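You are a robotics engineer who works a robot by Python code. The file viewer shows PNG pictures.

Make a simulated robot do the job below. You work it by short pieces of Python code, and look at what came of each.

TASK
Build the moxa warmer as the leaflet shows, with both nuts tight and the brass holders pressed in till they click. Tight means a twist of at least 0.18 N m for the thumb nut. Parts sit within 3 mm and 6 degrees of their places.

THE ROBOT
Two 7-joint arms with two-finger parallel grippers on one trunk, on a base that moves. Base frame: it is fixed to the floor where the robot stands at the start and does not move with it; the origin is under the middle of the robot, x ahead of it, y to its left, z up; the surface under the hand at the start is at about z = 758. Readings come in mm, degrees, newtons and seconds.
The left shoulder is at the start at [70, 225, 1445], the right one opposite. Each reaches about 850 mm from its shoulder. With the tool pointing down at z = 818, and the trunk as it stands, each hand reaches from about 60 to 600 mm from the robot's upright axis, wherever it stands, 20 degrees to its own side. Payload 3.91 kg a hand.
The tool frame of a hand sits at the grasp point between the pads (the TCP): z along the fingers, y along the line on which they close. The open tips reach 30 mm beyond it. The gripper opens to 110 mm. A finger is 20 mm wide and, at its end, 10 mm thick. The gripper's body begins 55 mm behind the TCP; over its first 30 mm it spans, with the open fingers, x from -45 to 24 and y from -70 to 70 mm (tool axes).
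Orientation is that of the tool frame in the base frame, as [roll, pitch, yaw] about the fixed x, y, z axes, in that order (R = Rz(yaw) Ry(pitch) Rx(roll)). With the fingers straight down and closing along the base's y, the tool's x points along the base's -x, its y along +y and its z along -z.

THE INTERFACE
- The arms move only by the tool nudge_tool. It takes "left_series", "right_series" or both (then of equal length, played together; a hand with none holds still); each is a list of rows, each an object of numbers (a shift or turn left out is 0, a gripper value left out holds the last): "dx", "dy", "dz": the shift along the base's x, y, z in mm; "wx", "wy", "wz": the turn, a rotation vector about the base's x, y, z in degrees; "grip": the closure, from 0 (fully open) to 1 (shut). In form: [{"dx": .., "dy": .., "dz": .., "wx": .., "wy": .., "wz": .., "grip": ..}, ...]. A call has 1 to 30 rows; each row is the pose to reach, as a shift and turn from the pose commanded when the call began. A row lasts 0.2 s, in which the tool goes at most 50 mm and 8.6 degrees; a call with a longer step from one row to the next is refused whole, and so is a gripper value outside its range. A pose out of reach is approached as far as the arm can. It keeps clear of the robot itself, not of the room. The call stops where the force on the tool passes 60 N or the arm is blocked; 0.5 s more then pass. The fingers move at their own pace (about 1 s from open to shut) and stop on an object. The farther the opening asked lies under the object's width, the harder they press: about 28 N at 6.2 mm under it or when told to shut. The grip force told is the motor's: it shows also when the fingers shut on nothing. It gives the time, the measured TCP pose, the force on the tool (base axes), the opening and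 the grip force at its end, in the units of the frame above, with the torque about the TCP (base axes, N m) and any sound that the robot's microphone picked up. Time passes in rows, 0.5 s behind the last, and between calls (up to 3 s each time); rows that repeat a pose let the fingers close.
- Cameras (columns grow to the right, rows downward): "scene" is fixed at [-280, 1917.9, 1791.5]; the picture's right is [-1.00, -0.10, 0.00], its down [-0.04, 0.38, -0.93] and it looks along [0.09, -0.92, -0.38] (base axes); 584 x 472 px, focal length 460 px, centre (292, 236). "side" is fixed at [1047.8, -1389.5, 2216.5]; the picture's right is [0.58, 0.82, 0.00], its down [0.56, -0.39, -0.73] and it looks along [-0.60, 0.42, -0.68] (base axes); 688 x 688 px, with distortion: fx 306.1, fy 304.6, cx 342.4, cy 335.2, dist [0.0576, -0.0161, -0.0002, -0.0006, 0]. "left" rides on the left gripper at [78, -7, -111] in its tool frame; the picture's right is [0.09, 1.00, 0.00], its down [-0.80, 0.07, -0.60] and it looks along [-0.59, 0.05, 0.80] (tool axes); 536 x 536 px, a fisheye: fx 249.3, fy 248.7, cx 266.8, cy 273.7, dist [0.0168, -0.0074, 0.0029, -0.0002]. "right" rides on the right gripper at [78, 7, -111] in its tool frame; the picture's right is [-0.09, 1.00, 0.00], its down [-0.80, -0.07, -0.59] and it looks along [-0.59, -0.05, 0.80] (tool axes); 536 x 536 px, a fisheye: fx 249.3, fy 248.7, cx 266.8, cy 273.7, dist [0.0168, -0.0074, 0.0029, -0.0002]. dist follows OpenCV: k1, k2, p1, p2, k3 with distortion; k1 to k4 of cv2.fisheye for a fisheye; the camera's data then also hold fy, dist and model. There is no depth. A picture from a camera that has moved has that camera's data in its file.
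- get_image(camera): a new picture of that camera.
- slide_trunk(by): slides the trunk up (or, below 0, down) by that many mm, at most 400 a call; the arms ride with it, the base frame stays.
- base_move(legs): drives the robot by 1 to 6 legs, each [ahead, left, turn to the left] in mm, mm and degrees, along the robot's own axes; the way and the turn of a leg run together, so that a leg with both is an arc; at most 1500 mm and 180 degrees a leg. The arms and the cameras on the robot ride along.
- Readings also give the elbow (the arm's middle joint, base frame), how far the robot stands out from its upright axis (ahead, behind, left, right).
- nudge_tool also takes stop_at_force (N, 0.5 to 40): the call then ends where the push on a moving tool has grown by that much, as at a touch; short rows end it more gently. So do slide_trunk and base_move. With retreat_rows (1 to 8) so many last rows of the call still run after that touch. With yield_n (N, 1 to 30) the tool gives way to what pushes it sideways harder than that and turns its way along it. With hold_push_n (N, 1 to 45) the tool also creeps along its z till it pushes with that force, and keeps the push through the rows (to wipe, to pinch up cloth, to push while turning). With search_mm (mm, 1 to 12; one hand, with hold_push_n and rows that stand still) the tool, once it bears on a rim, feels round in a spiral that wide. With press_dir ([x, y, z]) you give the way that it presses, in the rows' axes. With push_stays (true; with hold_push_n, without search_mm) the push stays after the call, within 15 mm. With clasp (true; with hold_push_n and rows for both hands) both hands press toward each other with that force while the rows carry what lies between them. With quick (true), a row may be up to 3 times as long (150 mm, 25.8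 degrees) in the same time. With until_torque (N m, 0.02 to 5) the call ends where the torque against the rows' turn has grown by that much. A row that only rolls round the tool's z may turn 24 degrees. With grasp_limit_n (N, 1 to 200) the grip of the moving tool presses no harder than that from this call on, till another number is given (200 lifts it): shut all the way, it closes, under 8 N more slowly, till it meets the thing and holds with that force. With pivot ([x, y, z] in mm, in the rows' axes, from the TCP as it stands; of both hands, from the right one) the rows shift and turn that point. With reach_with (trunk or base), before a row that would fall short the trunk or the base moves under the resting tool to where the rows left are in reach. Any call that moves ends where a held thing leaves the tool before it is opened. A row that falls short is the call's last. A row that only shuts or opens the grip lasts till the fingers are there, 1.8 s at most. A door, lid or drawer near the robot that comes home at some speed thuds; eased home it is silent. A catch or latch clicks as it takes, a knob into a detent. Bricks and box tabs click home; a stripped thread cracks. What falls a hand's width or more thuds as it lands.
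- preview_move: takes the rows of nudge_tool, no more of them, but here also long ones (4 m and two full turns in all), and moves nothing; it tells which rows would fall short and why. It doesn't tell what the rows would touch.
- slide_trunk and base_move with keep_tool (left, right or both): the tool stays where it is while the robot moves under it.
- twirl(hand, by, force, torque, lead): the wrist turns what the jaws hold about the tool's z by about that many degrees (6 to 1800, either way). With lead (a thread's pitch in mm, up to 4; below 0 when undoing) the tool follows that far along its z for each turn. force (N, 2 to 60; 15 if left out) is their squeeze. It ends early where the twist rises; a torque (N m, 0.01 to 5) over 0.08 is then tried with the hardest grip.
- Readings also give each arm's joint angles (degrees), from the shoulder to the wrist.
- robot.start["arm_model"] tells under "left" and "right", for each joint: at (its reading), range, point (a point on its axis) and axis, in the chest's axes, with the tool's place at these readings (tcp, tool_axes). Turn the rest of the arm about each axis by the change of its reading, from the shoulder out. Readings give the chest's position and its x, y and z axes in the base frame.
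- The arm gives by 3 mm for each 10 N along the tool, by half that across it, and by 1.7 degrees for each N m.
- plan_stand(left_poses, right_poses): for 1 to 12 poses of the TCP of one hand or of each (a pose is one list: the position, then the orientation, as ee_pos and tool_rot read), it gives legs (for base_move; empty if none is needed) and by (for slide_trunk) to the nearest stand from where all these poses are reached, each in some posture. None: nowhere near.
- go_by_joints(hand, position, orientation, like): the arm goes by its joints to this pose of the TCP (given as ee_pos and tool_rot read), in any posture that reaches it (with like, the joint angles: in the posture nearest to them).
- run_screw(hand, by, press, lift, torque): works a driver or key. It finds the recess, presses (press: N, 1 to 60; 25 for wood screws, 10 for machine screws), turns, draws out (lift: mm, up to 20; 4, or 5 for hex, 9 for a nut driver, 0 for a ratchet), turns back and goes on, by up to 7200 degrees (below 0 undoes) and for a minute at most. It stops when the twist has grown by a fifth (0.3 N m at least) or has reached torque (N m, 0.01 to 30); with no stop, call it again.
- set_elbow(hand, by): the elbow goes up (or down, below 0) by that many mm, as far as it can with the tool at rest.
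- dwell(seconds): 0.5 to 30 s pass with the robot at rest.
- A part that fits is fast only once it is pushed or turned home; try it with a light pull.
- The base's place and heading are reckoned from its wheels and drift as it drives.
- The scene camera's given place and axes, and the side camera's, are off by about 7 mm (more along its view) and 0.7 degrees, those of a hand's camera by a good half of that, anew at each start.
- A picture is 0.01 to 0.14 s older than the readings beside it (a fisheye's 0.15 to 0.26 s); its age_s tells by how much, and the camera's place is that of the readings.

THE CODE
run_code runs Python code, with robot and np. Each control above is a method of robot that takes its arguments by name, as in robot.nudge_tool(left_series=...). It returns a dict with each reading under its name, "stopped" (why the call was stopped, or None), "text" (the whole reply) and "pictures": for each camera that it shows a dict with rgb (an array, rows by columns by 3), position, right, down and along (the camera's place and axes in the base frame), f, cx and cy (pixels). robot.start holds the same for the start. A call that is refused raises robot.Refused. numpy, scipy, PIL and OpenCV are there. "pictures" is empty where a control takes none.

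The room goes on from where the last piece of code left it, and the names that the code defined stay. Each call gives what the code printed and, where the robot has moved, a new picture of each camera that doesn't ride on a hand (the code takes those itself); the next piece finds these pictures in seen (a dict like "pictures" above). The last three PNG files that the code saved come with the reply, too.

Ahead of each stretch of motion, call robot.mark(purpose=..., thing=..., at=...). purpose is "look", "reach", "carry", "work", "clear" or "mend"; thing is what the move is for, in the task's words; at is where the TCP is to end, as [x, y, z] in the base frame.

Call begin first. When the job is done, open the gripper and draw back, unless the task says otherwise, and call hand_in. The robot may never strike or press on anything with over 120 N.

Request:
begin()

```text
The code runs in /workdir/runs/start0.
time: 0.0
left_ee_pos: [415.0, 293.0, 1142.7]
left_tool_rot: [-179.9, -0.1, -180.0]
left_wrist_force: [0.1, -0.6, 0.9]
left_wrist_torque: [0.0, 0.03, -0.03]
left_finger_gap: 109.9
left_finger_force: 0.0
left_joint angles: [-44.8, 133.8, 22.6, 118.1, -49.6, 12.5, 148.4]
left_elbow: [231.8, 434.7, 1582.2]
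right_ee_pos: [373.4, -38.6, 1070.7]
right_tool_rot: [-180.0, -0.1, 180.0]
right_wrist_force: [0.5, 0.4, -0.4]
right_wrist_torque: [0.01, -0.01, 0.03]
right_finger_gap: 110.2
right_finger_force: 0.0
right_joint angles: [-1.1, 1.3, -32.3, 113.9, 1.4, -112.2, 31.0]
right_elbow: [81.7, -217.3, 1148.7]
trunk travel left (down, up): [-940.0, 0.0]
robot x, y, heading: [-0.5, 1.7, -0.1]
stands out: [467.0, 265.0, 519.0, 291.0]
chest position: [4.3, 1.9, 1445.0]
chest axes: [[1.0, 0.0, -0.0031], [0.0, 1.0, -0.0013], [0.0031, 0.0013, 1.0]]
at 0 s; pictures: scene, side
```

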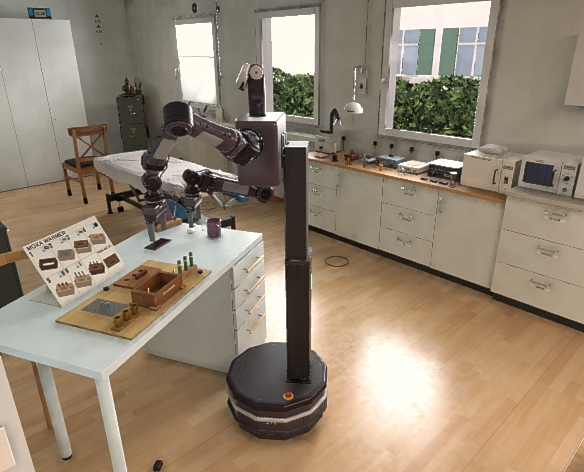

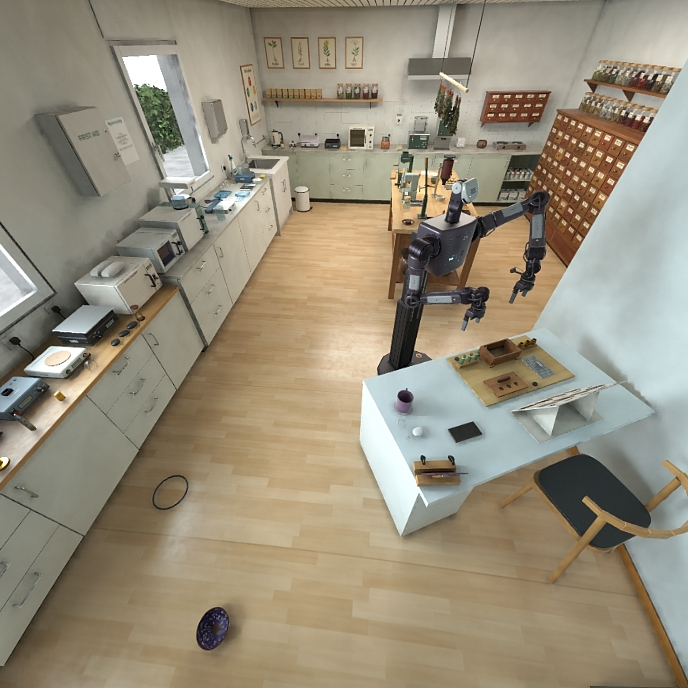

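```python
from PIL import Image
import cv2
print(robot.start.keys())
print(robot.start['arm_model'])
P={}
for c in ['left','right','scene','side']:
    r=robot.get_image(camera=c)
    p=r['pictures'][c]; P[c]=p
    print(c,{k:v for k,v in p.items() if k!='rgb'})
    Image.fromarray(p['rgb']).save(f'{c}0.png')
def up(rgb,box,s,name):
    im=Image.fromarray(rgb).crop(box); im=im.resize((int(im.width*s),int(im.height*s)),Image.BICUBIC); im.save(name)
up(P['scene']['rgb'],(10,200,230,350),5,'a.png')
up(P['left']['rgb'],(0,0,536,536),2,'b.png')
up(P['right']['rgb'],(0,0,536,536),2,'c.png')
```

```text
dict_keys(['stopped', 'text', 'time', 'left_ee_pos', 'left_tool_rot', 'left_wrist_force', 'left_wrist_torque', 'left_finger_gap', 'left_finger_force', 'left_joint angles', 'left_elbow', 'right_ee_pos', 'right_tool_rot', 'right_wrist_force', 'right_wrist_torque', 'right_finger_gap', 'right_finger_force', 'right_joint angles', 'right_elbow', 'trunk travel left (down, up)', 'robot x, y, heading', 'stands out', 'chest position', 'chest axes', 'pictures', 'arm_model'])
{'left': {'at': [-44.79, 133.75, 22.56, 118.14, -49.62, 12.53, 148.38], 'range': [[-66.0, 170.0], [-23.0, 147.0], [-147.0, 147.0], [2.0, 144.0], [-84.0, 84.0], [-115.0, 115.0], [-172.0, 172.0]], 'point': [[65.5, 153.1, 0.6], [65.5, 223.1, 0.7], [109.2, 288.1, 45.1], [228.2, 434.3, 139.6], [393.7, 281.0, -35.7], [407.9, 289.7, -108.8], [408.2, 289.7, -163.8]], 'axis': [[0.0, -1.0, -0.0013], [0.7119, 0.0009, -0.7022], [-0.4856, -0.7217, -0.4933], [-0.1953, 0.6396, -0.7435], [-0.8301, -0.5115, -0.222], [-0.5243, 0.8515, -0.0013], [-0.0051, -0.0016, 1.0]], 'slides': [False, False, False, False, False, False, False], 'tcp': [408.9, 290.0, -298.8], 'tool_axes': [[-1.0, -0.0001, -0.0051], [-0.0001, 1.0, 0.0016], [0.0051, 0.0016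, -1.0]]}, 'right': {'at': [-1.05, 1.34, -32.26, 113.87, 1.4, -112.16, 30.99], 'range': [[-66.0, 170.0], [-23.0, 147.0], [-147.0, 147.0], [2.0, 144.0], [-84.0, 84.0], [-115.0, 115.0], [-172.0, 172.0]], 'point': [[65.5, -156.9, 0.2], [65.5, -226.9, 0.1], [64.1, -228.9, -89.9], [77.8, -222.8, -300.3], [306.5, -77.3, -209.9], [365.9, -41.6, -181.3], [366.2, -41.5, -236.3]], 'axis': [[0.0, -1.0, -0.0013], [-0.9999, 0.0, 0.0153], [-0.0153, -0.0221, -0.9996], [0.534, -0.8454, 0.0105], [0.3281, 0.1958, -0.9241], [0.5149, -0.8573, 0.0012], [0.0051, 0.0017, -1.0]], 'slides': [False, False, False, False, False, False, False], 'tcp': [366.8, -41.3, -371.3], 'tool_axes': [[-1.0, 0.0, -0.0051], [0.0, 1.0, 0.0017], [0.0051, 0.0017, -1.0]]}}
left {'position': array([ 337.7,  283.9, 1254.1]), 'right': array([-0.0874,  0.9962, -0.001 ]), 'down': array([0.8017, 0.0709, 0.5936]), 'along': array([ 0.5914,  0.0511, -0.8047]), 'f': 249.3, 'cx': 266.8, 'cy': 273.7, 'fy': 248.7, 'dist': array([ 0.0168, -0.0074,  0.0029, -0.0002]), 'model': 'fisheye', 'age_s': 0.2}
right {'position': array([ 295.5,  -31.5, 1182.8]), 'right': array([ 0.0868,  0.9962, -0.0017]), 'down': array([ 0.8012, -0.0687,  0.5946]), 'along': array([ 0.5922, -0.053 , -0.804 ]), 'f': 249.3, 'cx': 266.8, 'cy': 273.7, 'fy': 248.7, 'dist': array([ 0.0168, -0.0074,  0.0029, -0.0002]), 'model': 'fisheye', 'age_s': 0.202}
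scene {'position': array([-280. , 1917.9, 1791.5]), 'right': array([-0.9954, -0.0956,  0.    ]), 'down': array([-0.0362,  0.3771, -0.9255]), 'along': array([ 0.0885, -0.9212, -0.3788]), 'f': 460.3, 'cx': 292.0, 'cy': 236.0, 'age_s': 0.05}
side {'position': array([ 1047.8, -1389.5,  2216.5]), 'right': array([0.5758, 0.8176, 0.    ]), 'down': array([ 0.5572, -0.3925, -0.7318]), 'along': array([-0.5983,  0.4214, -0.6816]), 'f': 306.1, 'cx': 342.4, 'cy': 335.2, 'fy': 304.6, 'dist': array([ 0.0576, -0.0161, -0.0002, -0.0006,  0.    ]), 'model': 'radial', 'age_s': 0.034}
at 0 s; pictures: a.png, b.png, c.png
```

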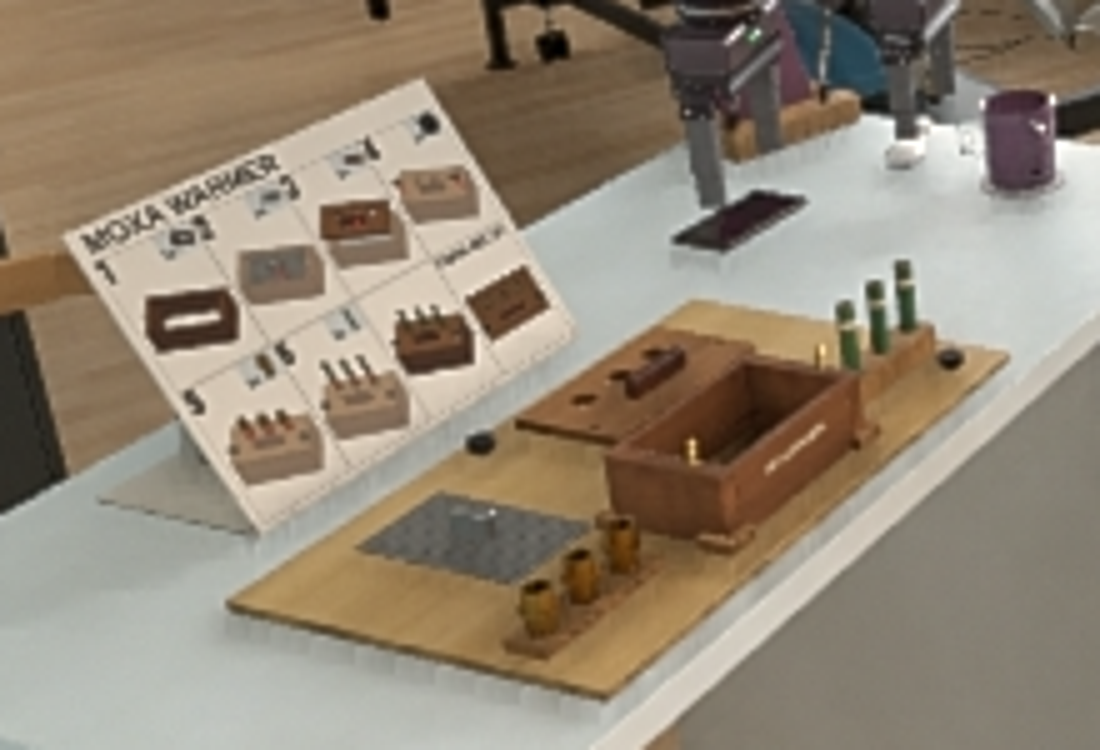

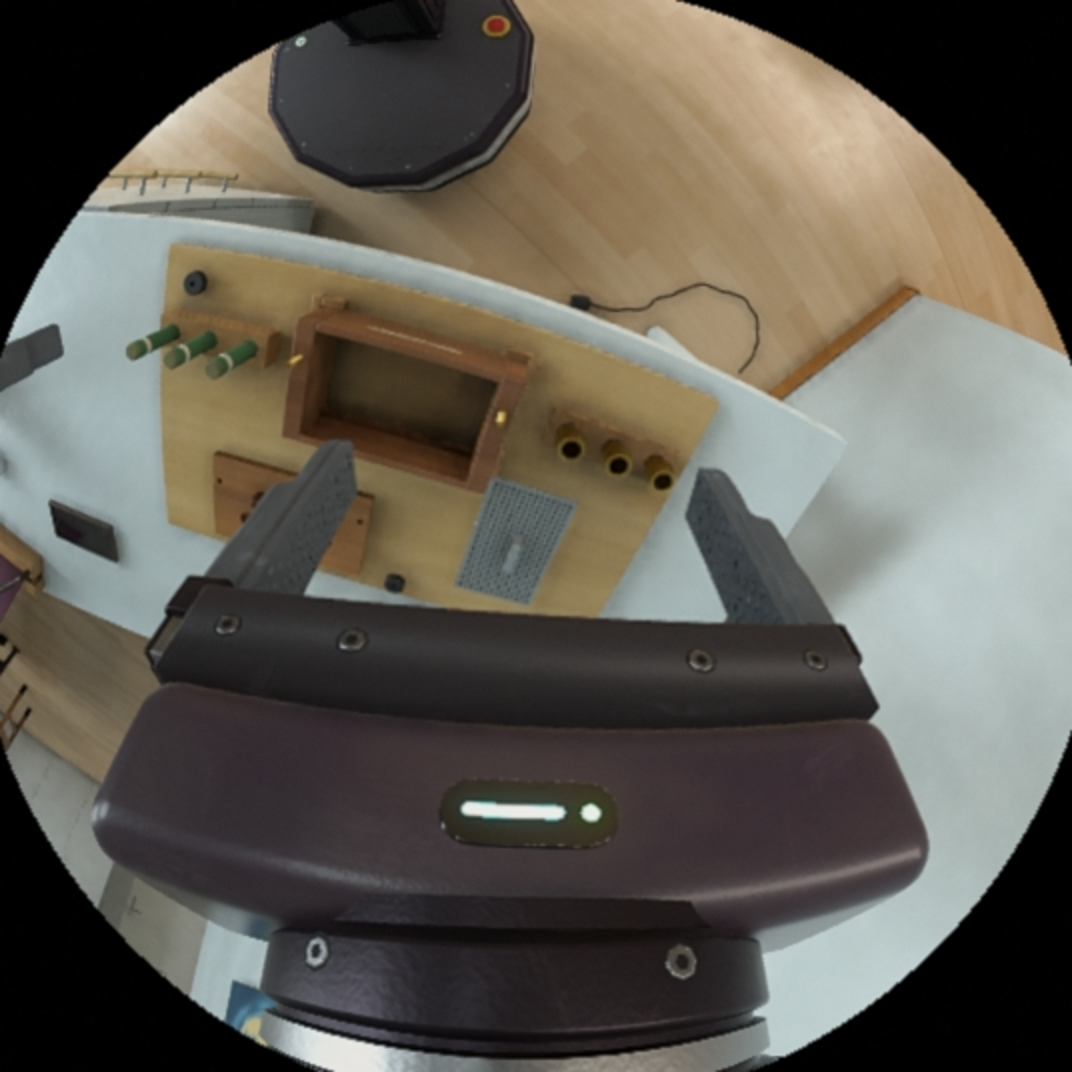

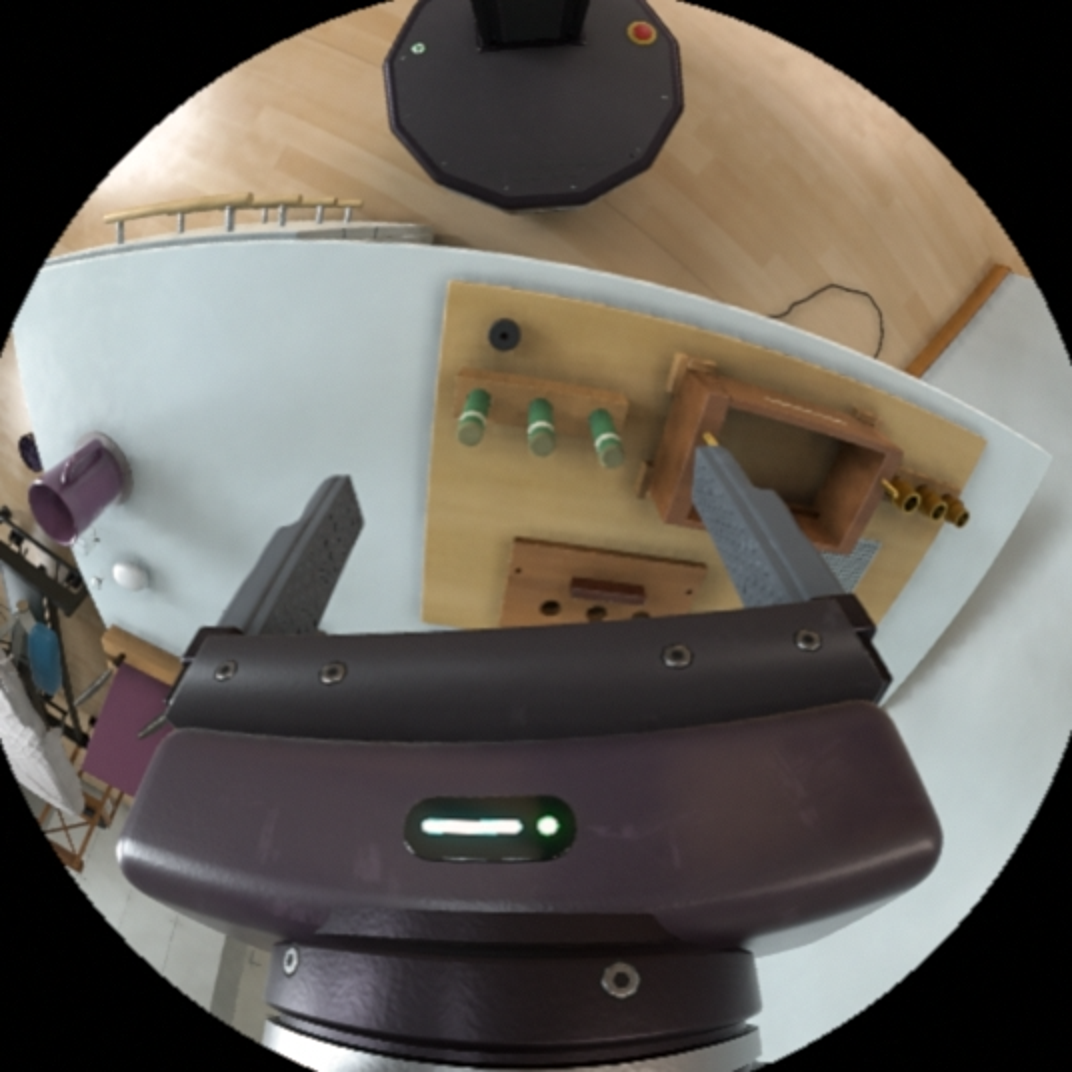

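```python
from scipy.spatial.transform import Rotation as Rot
def camR(p): return np.array([p['right'],p['down'],p['along']],float)
def ortho(R):
    u,s,vt=np.linalg.svd(R); return u@vt
def proj(p,X):
    X=np.asarray(X,float); sh=X.shape[:-1]
    c=(X.reshape(-1,3)-np.array(p['position']))@ortho(camR(p)).T
    fx=p['f']; fy=p.get('fy',fx); m=p.get('model')
    if m=='fisheye':
        r=np.hypot(c[:,0],c[:,1])+1e-9; th=np.arctan2(r,c[:,2]); k=p['dist']
        td=th*(1+k[0]*th**2+k[1]*th**4+k[2]*th**6+k[3]*th**8)
        x=c[:,0]/r*td; y=c[:,1]/r*td
    else:
        x=c[:,0]/c[:,2]; y=c[:,1]/c[:,2]
        if m=='radial':
            k1,k2,p1,p2,k3=p['dist']; r2=x*x+y*y; d=1+k1*r2+k2*r2**2+k3*r2**3
            x,y=x*d+2*p1*x*y+p2*(r2+2*x*x), y*d+p1*(r2+2*y*y)+2*p2*x*y
    return np.stack([fx*x+p['cx'],fy*y+p['cy']],-1).reshape(*sh,2)
def ray(p,uv):
    fx=p['f']; fy=p.get('fy',fx); m=p.get('model')
    x=(uv[0]-p['cx'])/fx; y=(uv[1]-p['cy'])/fy
    if m=='fisheye':
        td=np.hypot(x,y)+1e-12; th=td; k=p['dist']
        for i in range(20): th=td/(1+k[0]*th**2+k[1]*th**4+k[2]*th**6+k[3]*th**8)
        c=np.array([x/td*np.sin(th),y/td*np.sin(th),np.cos(th)])
    else:
        if m=='radial':
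            K=np.array([[fx,0,p['cx']],[0,fy,p['cy']],[0,0,1]])
            x,y=cv2.undistortPoints(np.array([[uv]],float),K,np.array(p['dist']))[0,0]
        c=np.array([x,y,1.]); c/=np.linalg.norm(c)
    return c@ortho(camR(p))
def onz(p,uv,z):
    d=ray(p,uv); o=np.array(p['position'],float); return o+d*(z-o[2])/d[2]
def tri(obs):
    A=np.zeros((3,3)); b=np.zeros(3); L=[]
    for p,uv in obs:
        d=ray(p,uv); M=np.eye(3)-np.outer(d,d); A+=M; b+=M@np.array(p['position']); L.append((M,np.array(p['position'])))
    X=np.linalg.solve(A,b); return X,[np.linalg.norm(M@(X-o)) for M,o in L]
def avgpic(c,n=6):
    ps=[robot.get_image(camera=c)['pictures'][c] for i in range(n)]
    p=dict(ps[-1]); p['rgb']=np.mean([q['rgb'].astype(float) for q in ps],0).round().astype(np.uint8); return p
def planeview(p,o,ex,ey,w,h,s):
    u,v=np.meshgrid(np.arange(int(w*s))/s,np.arange(int(h*s))/s)
    X=np.array(o)+u[...,None]*np.array(ex)+v[...,None]*np.array(ey)
    m=proj(p,X).astype(np.float32)
    return cv2.remap(p['rgb'],m[...,0],m[...,1],cv2.INTER_CUBIC)
def crop(p,box,s,name=None,grid=10):
    x0,y0,x1,y1=box
    u,v=np.meshgrid(x0+np.arange(int((x1-x0)*s))/s,y0+np.arange(int((y1-y0)*s))/s)
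    im=cv2.remap(p['rgb'],u.astype(np.float32),v.astype(np.float32),cv2.INTER_CUBIC)
    if grid:
        for x in range(int(np.ceil(x0/grid))*grid,int(x1),grid):
            X=int((x-x0)*s); cv2.line(im,(X,0),(X,8),(255,255,0),1); cv2.putText(im,str(x),(X-10,20),0,0.35,(255,255,0),1)
        for y in range(int(np.ceil(y0/grid))*grid,int(y1),grid):
            Y=int((y-y0)*s); cv2.line(im,(0,Y),(8,Y),(255,255,0),1); cv2.putText(im,str(y),(10,Y+4),0,0.35,(255,255,0),1)
    if name: Image.fromarray(im).save(name)
    return im
np.set_printoptions(precision=2,suppress=True)
t0=robot.get_image(camera='scene')['time']
for c in ['scene','side','left','right']: P[c]=avgpic(c,6)
print(t0,robot.get_image(camera='scene')['time'])
crop(P['scene'],(15,205,135,315),9,'a.png')
crop(P['side'],(440,320,640,450),6,'b.png')
crop(P['left'],(60,110,370,320),4,'c.png',20)
```

```text
Traceback (most recent call last):
  File "code2", line 60, in <module>
    t0=robot.get_image(camera='scene')['time']
       ~~~~~~~~~~~~~~~~~~~~~~~~~~~~~~~^^^^^^^^
KeyError: 'time'
at 0 s; pictures: none, as the robot has not moved
```

```python
for c in ['scene','side','left','right']: P[c]=avgpic(c,6)
crop(P['scene'],(15,205,135,315),9,'a.png')
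crop(P['side'],(440,320,640,450),6,'b.png')
crop(P['left'],(60,110,370,320),4,'c.png',20)
```

```text
at 0 s; pictures: a.png, b.png, c.png
```

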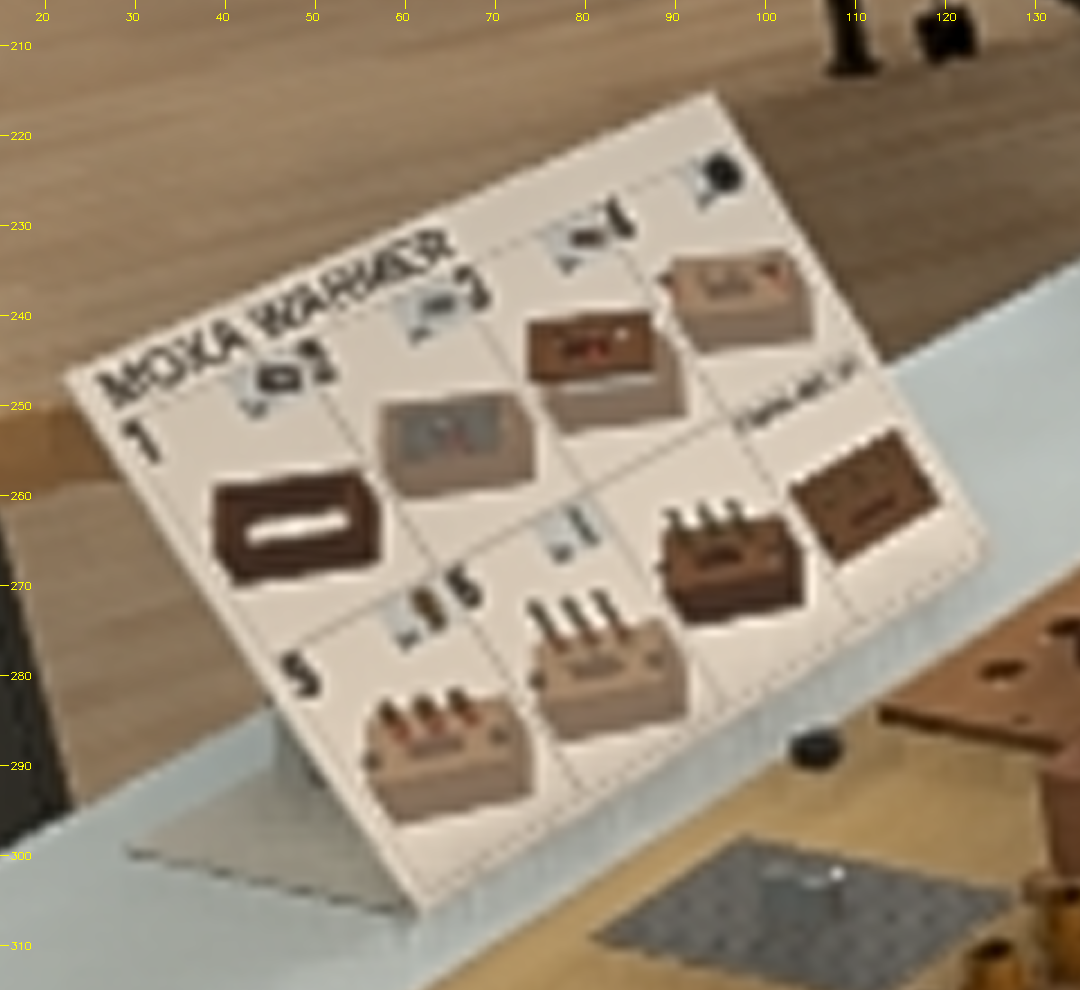

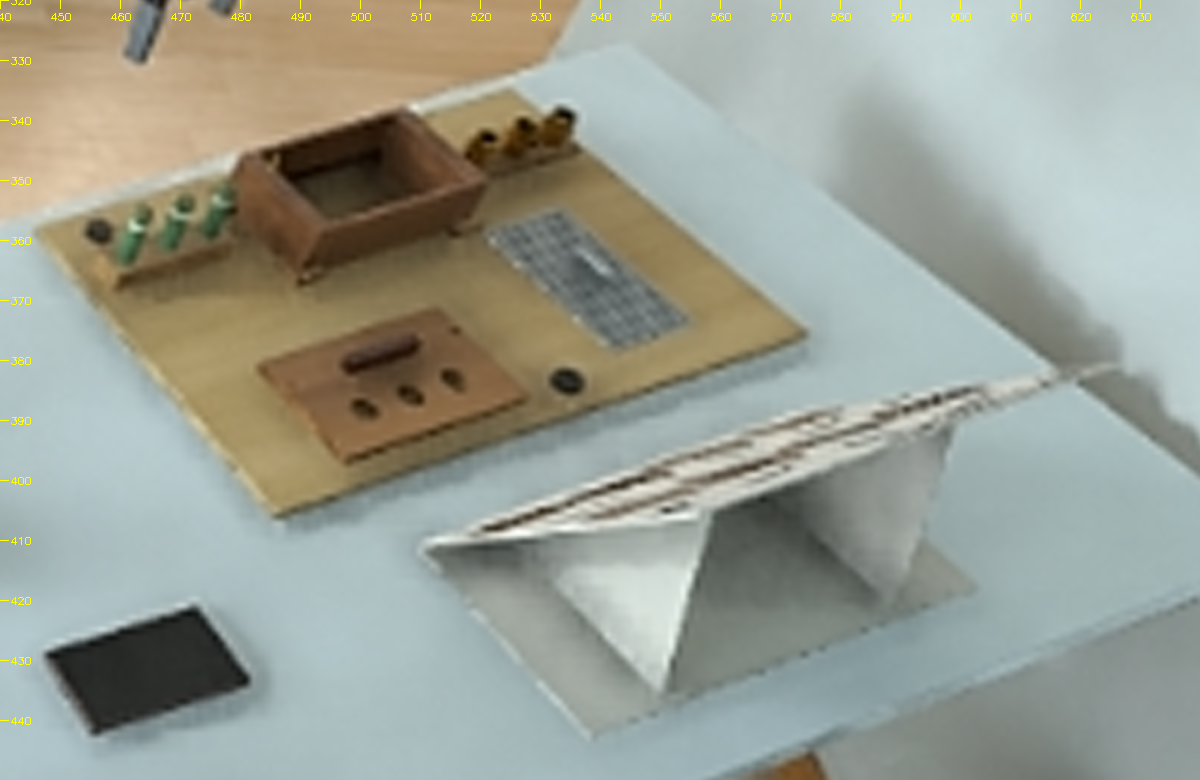

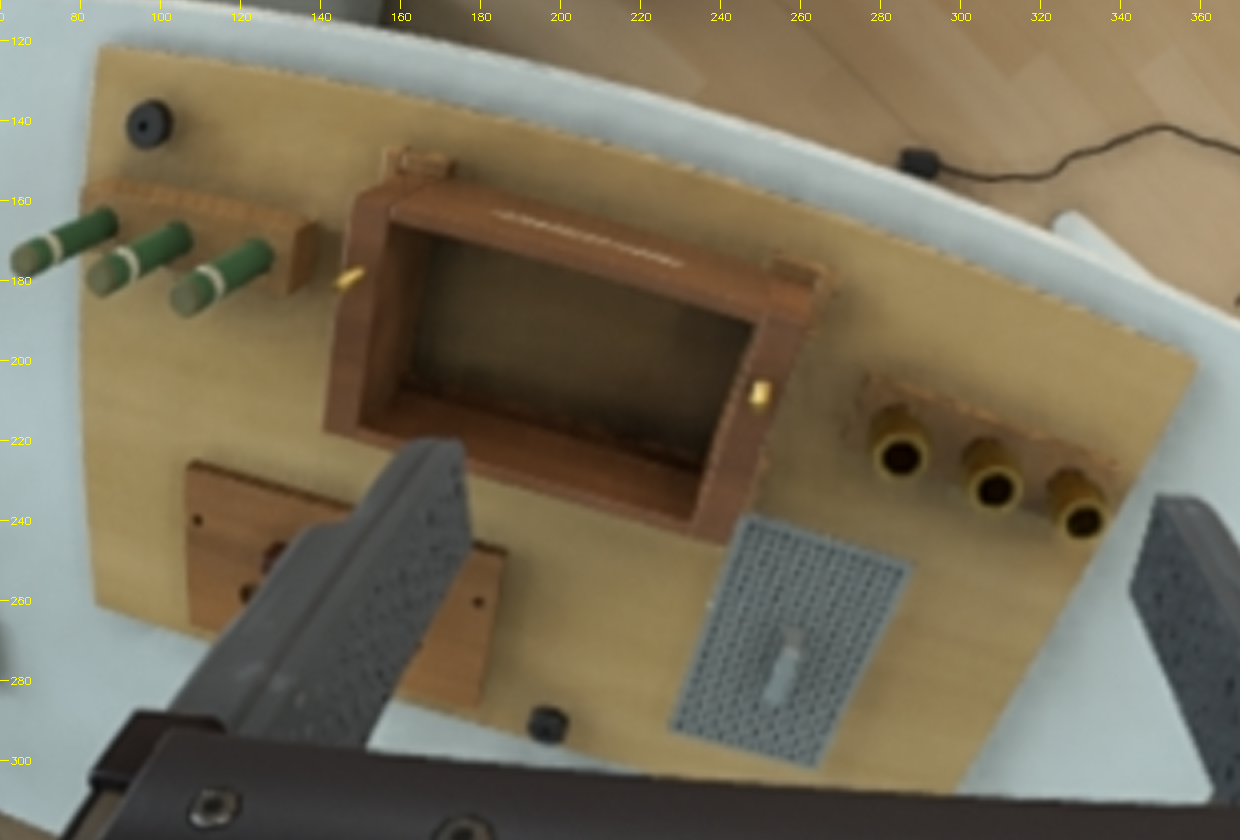

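```python
def top(p,z,x0,x1,y0,y1,s,name=None,grid=20,lines=False):
    # picture: right = +y, down = +x (as the hand cameras see it)
    im=planeview(p,[x0,y0,z],[0,1,0],[1,0,0],y1-y0,x1-x0,s).copy()
    for y in range(int(np.ceil(y0/grid))*grid,int(y1),grid):
        X=int((y-y0)*s); cv2.line(im,(X,0),(X,8),(255,255,0),1); cv2.putText(im,str(y),(X-10,20),0,0.35,(255,255,0),1)
        for x in range(int(np.ceil(x0/grid))*grid,int(x1),grid):
            if lines: cv2.circle(im,(X,int((x-x0)*s)),1,(0,255,255),-1)
    for x in range(int(np.ceil(x0/grid))*grid,int(x1),grid):
        Y=int((x-x0)*s); cv2.line(im,(0,Y),(8,Y),(255,255,0),1); cv2.putText(im,str(x),(10,Y+4),0,0.35,(255,255,0),1)
    if name: Image.fromarray(im).save(name)
    return im
top(P['left'],766,280,780,-150,550,1.8,'a.png',50)
top(P['right'],766,280,780,-150,550,1.8,'b.png',50)
crop(P['right'],(200,130,500,330),4,'c.png',20)
```

```text
at 0 s; pictures: a.png, b.png, c.png
```

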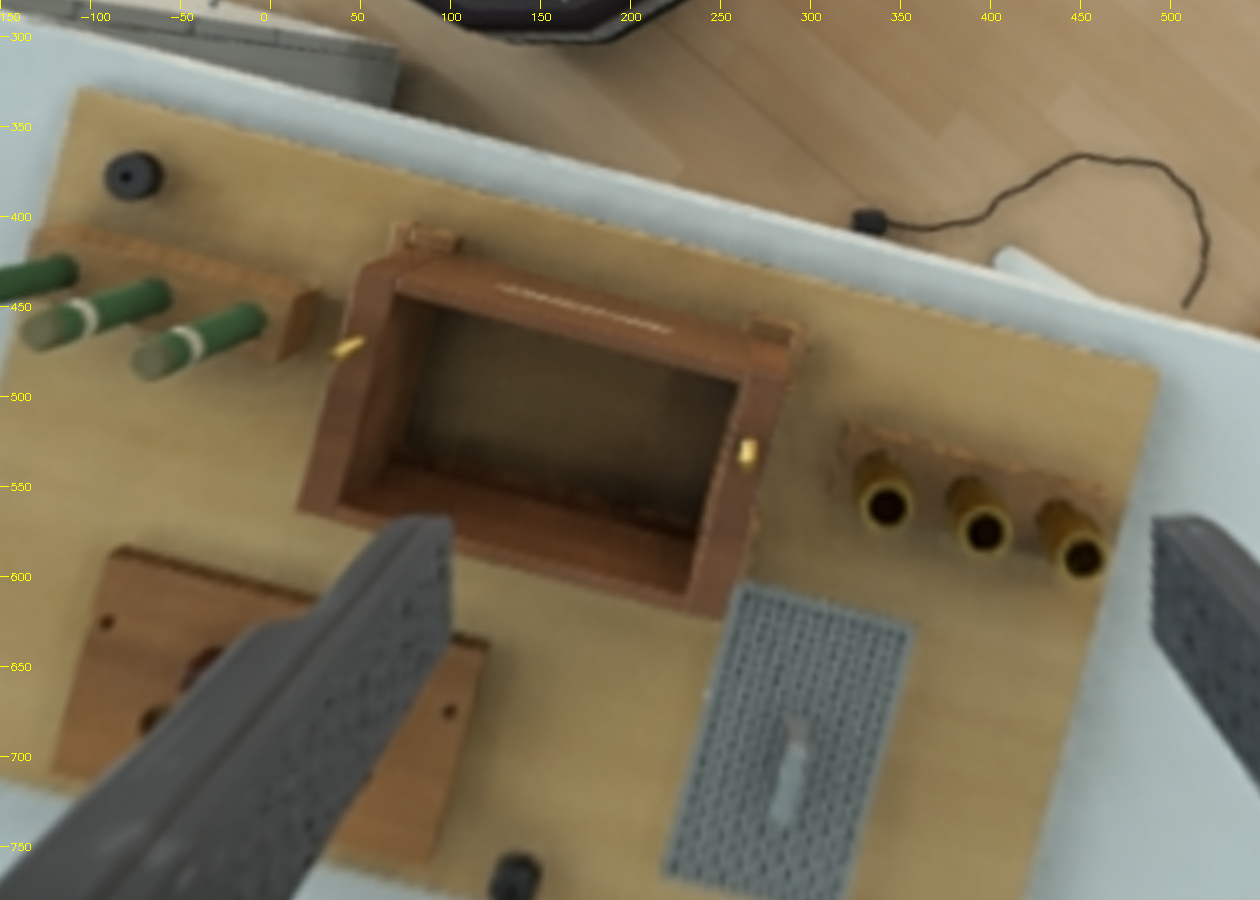

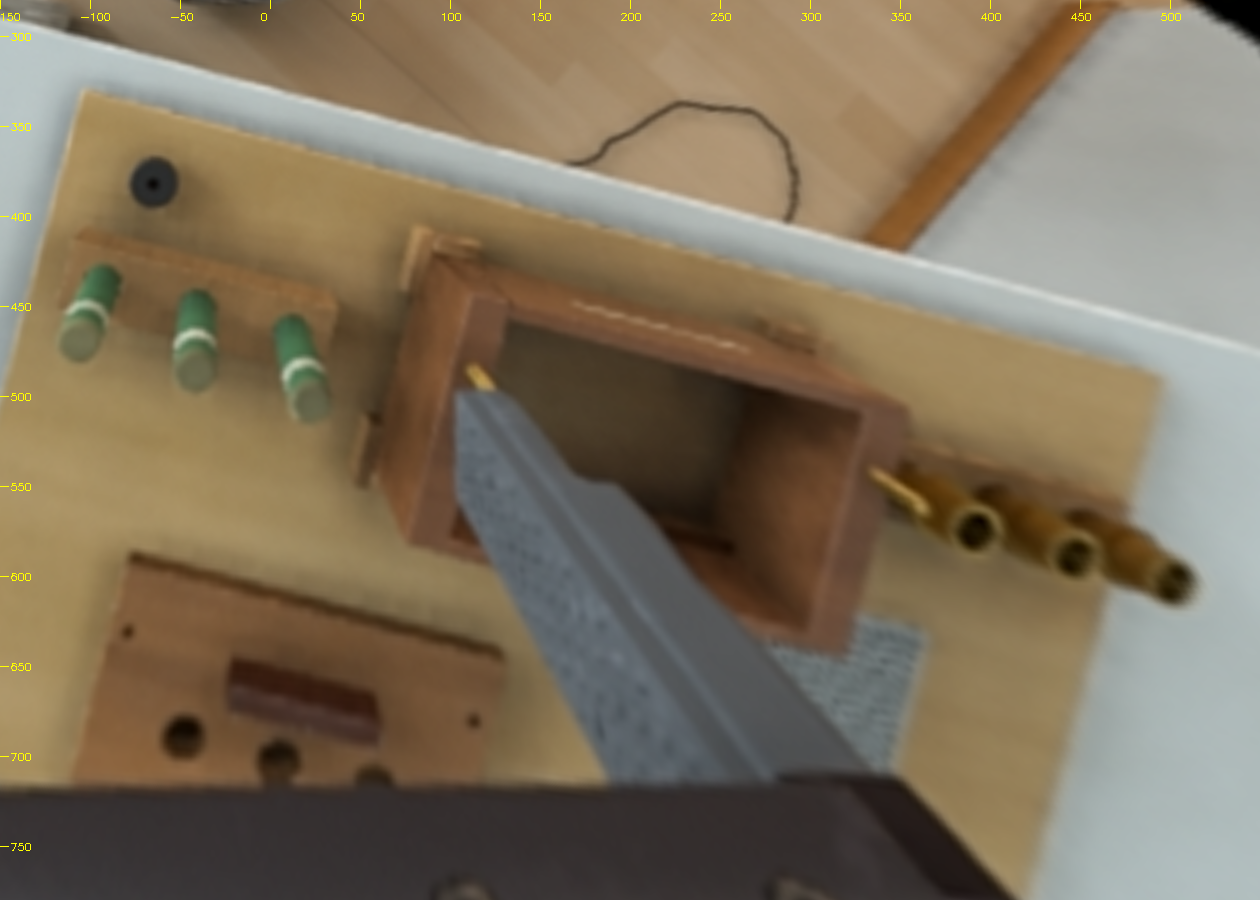

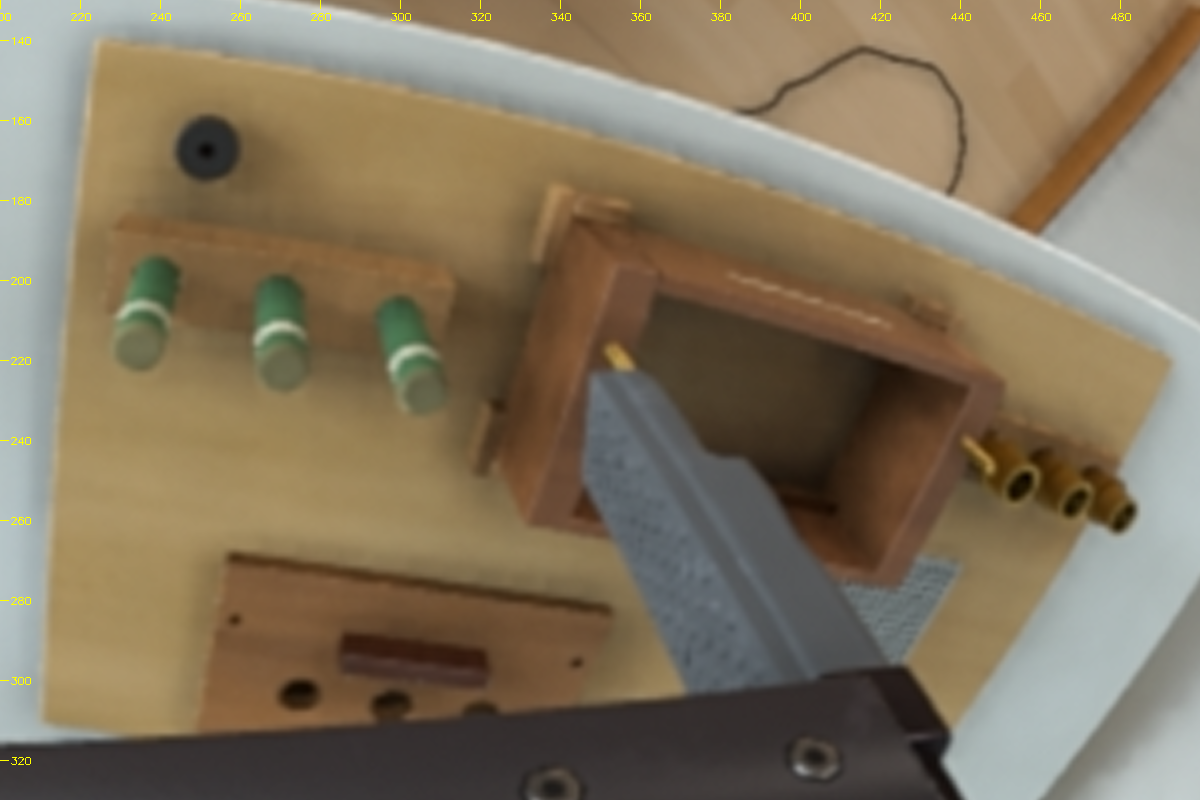

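```python
L,Rr,S,Sd=P['left'],P['right'],P['scene'],P['side']
def l(x,y): return (L,(60+x/4,110+y/4))
def r_(x,y): return (Rr,(200+x/4,130+y/4))
def sd(x,y): return (Sd,(440+x/6,320+y/6))
def sc(x,y): return (S,(15+x/9,205+y/9))
pts={
'board c1':[l(100,45),r_(97,39)],
'board c2':[l(1197,359),r_(1171,360)],
'board c3':[l(95,603),r_(43,721)],
'nut1 top':[l(143,126),r_(207,150)],
'stick1':[l(28,261),r_(139,346)],
'stick2':[l(105,277),r_(283,367)],
'stick3':[l(189,297),r_(424,391)],
'hold1':[l(902,457),r_(1021,485)],
'hold2':[l(995,490),r_(1076,501)],
'hold3':[l(1084,521),r_(1123,517)],
'stud2 tip':[l(759,401),r_(992,468)],
'stud2 base':[l(762,387),r_(967,440)],
'stud1 base':[l(359,272),r_(612,348)],
'box far right':[l(324,429),r_(531,523)],
'box far left':[l(727,544),r_(897,586)],
'box near left':[l(808,322),r_(1003,385)],
'lid hole1':[l(197,520),r_(234,620)],
'lid hole2':[l(479,601),r_(577,662)],
'mesh c':[l(912,566),r_(960,563)],
'nut2':[l(546,727),sd(568,379)],
'nut2b':[l(546,727),sc(816,743)],
'meshhandle':[l(782,678),sd(594,258)],
'meshhandleb':[l(782,678),sc(803,875)],
'leaf TR':[sc(712,90),sd(710,510)],
'leaf BR':[sc(993,548),sd(420,545)],
'leaf TL':[sc(63,374),sd(1125,364)],
}
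for k,v in pts.items():
    X,e=tri(v); print(k,X,np.round(e,1))
crop(P['scene'],(50,240,220,345),7,'a.png')
crop(P['scene'],(0,180,350,472),3,'b.png',20)
```

```text
board c1 [ 328.62 -103.13  769.31] [0.5 0.5]
board c2 [486.26 492.42 767.19] [2.1 2.1]
board c3 [ 691.88 -198.92  773.31] [0.6 0.6]
nut1 top [376.71 -62.84 789.06] [0.5 0.5]
stick1 [425.58 -87.27 867.67] [0.9 0.9]
stick2 [438.08 -38.86 867.55] [1. 1.]
stick3 [450.57   9.67 868.6 ] [1. 1.]
hold1 [537.03 336.55 820.54] [0.9 0.9]
hold2 [549.51 384.31 820.66] [0.5 0.5]
hold3 [563.26 433.46 818.77] [1. 1.]
stud2 tip [496.31 268.57 865.92] [1.4 1.4]
stud2 base [496.99 269.   843.3 ] [0.2 0.2]
stud1 base [449.29  86.11 843.06] [0.5 0.5]
box far right [526.89  57.89 843.98] [0.7 0.7]
box far left [581.02 256.32 839.78] [0.6 0.6]
box near left [469.1  286.25 838.41] [1.8 1.8]
lid hole1 [615.42 -77.08 784.68] [0.6 0.6]
lid hole2 [662.34 106.96 784.48] [0.5 0.5]
mesh c [624.61 356.78 772.75] [0.3 0.3]
nut2 [759.41 147.48 793.5 ] [10.7 10.7]
nut2b [757.4  137.77 773.21] [6.2 6.2]
meshhandle [693.02 294.06 810.69] [10.5 10.5]
meshhandleb [690.01 287.64 787.79] [7.7 7.7]
leaf TR [ 924.76 -136.75 1023.88] [17. 17.]
leaf BR [ 779.83 -102.15  762.91] [12.2 12.2]
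leaf TL [1035.85  261.3  1023.25] [16. 16.]
at 0 s; pictures: a.png, b.png
```

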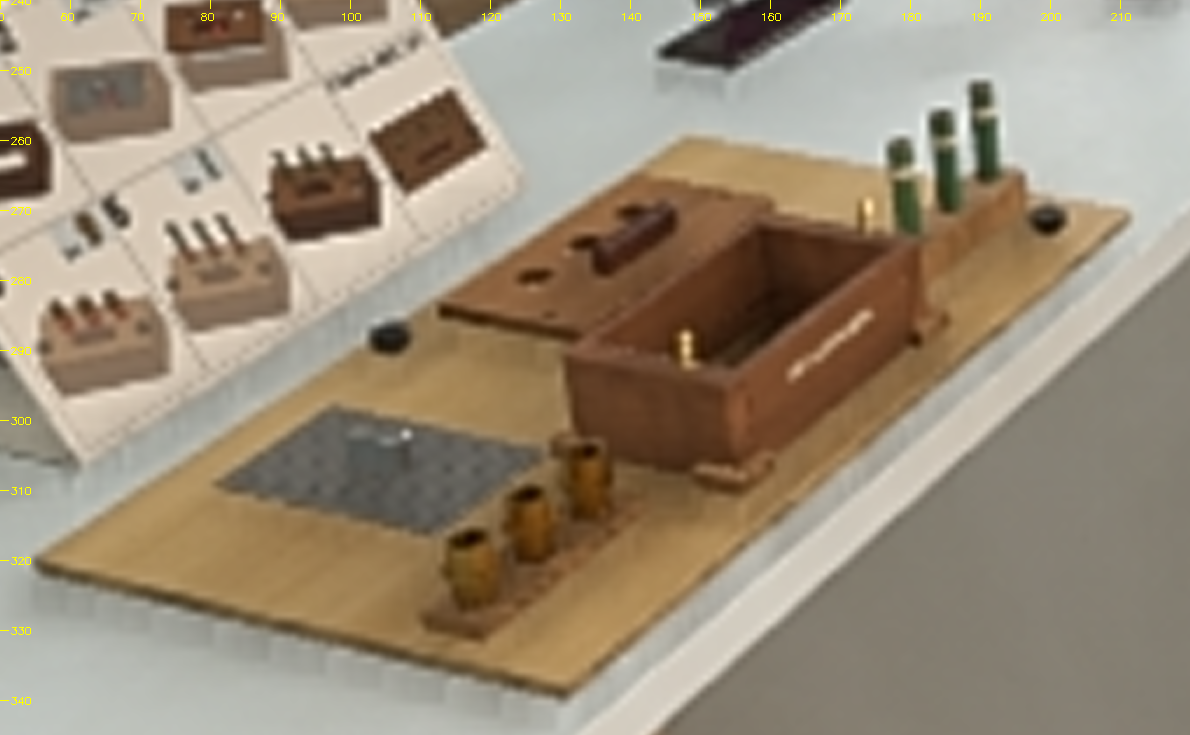

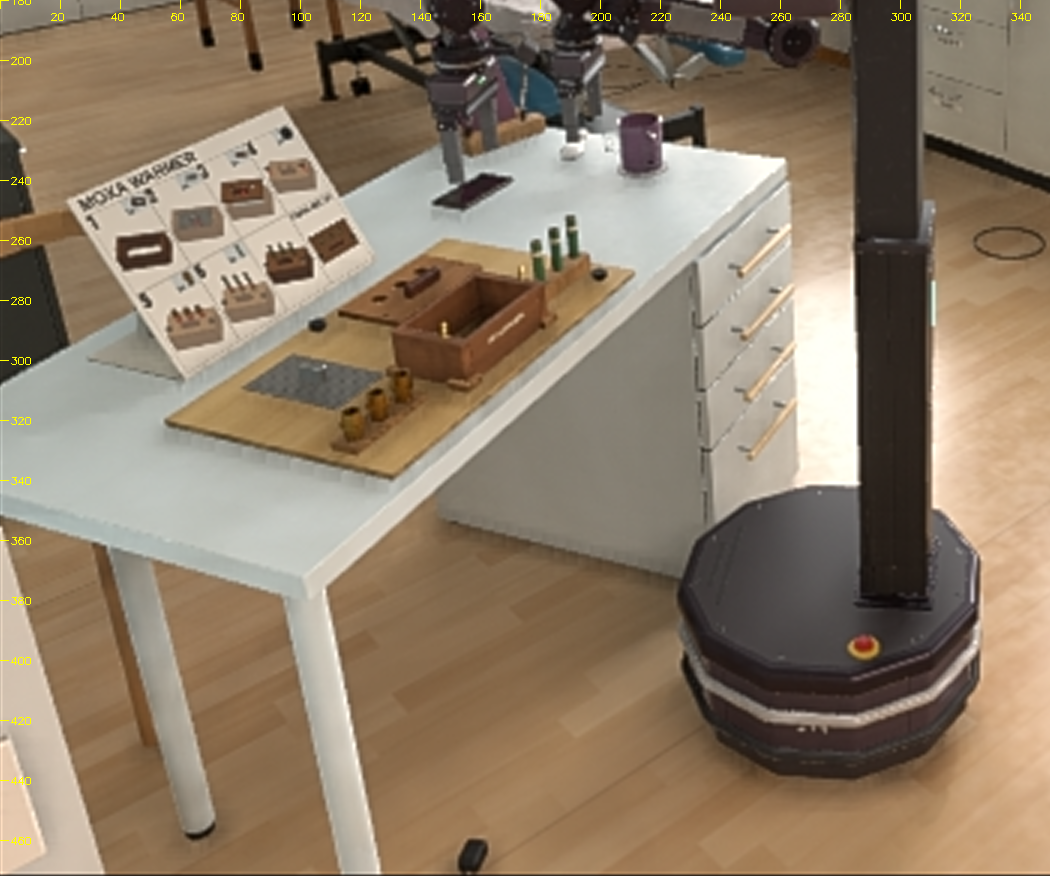

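```python
def pose(x,y,z,psi): return [x,y,z,180,0,((180+psi+180)%360)-180]
A=-14.7
LP=[pose(690,290,802,A),pose(690,290,920,A),pose(498,171,820,A-90),pose(498,171,930,A-90),pose(758,140,801,A),pose(497,269,900,A),pose(563,433,830,A),pose(500,120,900,A)]
RP=[pose(645,18,818,A+90),pose(480,175,920,A+90),pose(480,175,880,A+90),pose(377,-63,801,A),pose(449,86,900,A),pose(425,-87,880,A),pose(525,215,980,A+60)]
r=robot.plan_stand(left_poses=LP,right_poses=RP); print(r)
r=robot.plan_stand(left_poses=LP); print(r['text'])
r=robot.plan_stand(right_poses=RP); print(r['text'])
r=robot.preview_move(left_series=[dict(dx=758-415,dy=140-293,dz=801-1143,wz=A)]); print(r)
```

```text
{'stopped': None, 'text': 'legs: [[300.0, 150.0, 0.0]]\nby: -100.0', 'legs': [[300.0, 150.0, 0.0]], 'by': -100.0, 'pictures': {}}
legs: [[300.0, 75.0, 0.0]]
by: -100.0
legs: [[225.0, 150.0, 0.0]]
by: -100.0
{'stopped': None, 'text': 'left hand would fall short: row 1 (row 1: joint 1, 2 at its end (1 is at the shoulder); short by 401.0 mm and 12.0 degrees; no clear posture reaches the last pose from here; it does with the base 100.0 mm ahead and 0.0 to the left and the trunk moved by -300.0; with reach_with the robot looks for a place from which the rows are in reach)', 'left hand would fall short': 'row 1 (row 1: joint 1, 2 at its end (1 is at the shoulder); short by 401.0 mm and 12.0 degrees; no clear posture reaches the last pose from here; it does with the base 100.0 mm ahead and 0.0 to the left and the trunk moved by -300.0; with reach_with the robot looks for a place from which the rows are in reach)', 'pictures': {}}
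at 0 s; pictures: scene, side
```

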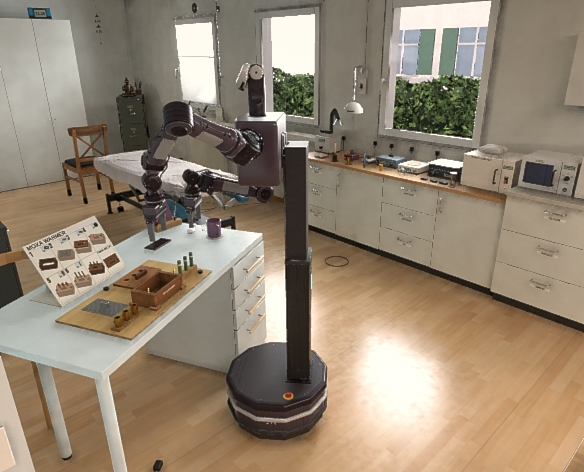

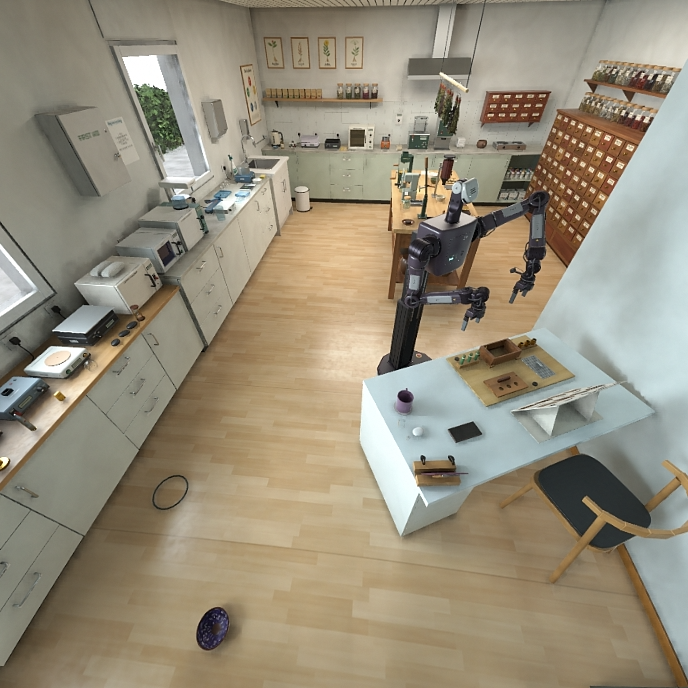

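```python
top(P['left'],0,-400,900,-600,1300,0.6,'a.png',100,True)
top(P['scene'],0,-400,1100,-600,1300,0.6,'b.png',100,True)
top(P['right'],700,100,500,-600,200,1.4,'c.png',50,True)
print('plug',onz(L,(290,150),0),onz(S,(158,465),0))
print('ped top',onz(S,(231,268),725),'ped far bottom',onz(S,(146,352),0),onz(S,(225,371),0))
print('desk corner',onz(L,(423,220),758),onz(S,(102,372),758),'leg',onz(S,(102,380),725))
```

```text
plug [502.3  410.45   0.  ] [489.03 411.25   0.  ]
ped top [ 244.37 -205.56  725.  ] ped far bottom [ 876.48 -411.7     0.  ] [ 333.73 -277.16    0.  ]
desk corner [506.65 679.76 758.  ] [494.31 697.27 758.  ] leg [498.8  699.06 725.  ]
at 0 s; pictures: a.png, b.png, c.png
```

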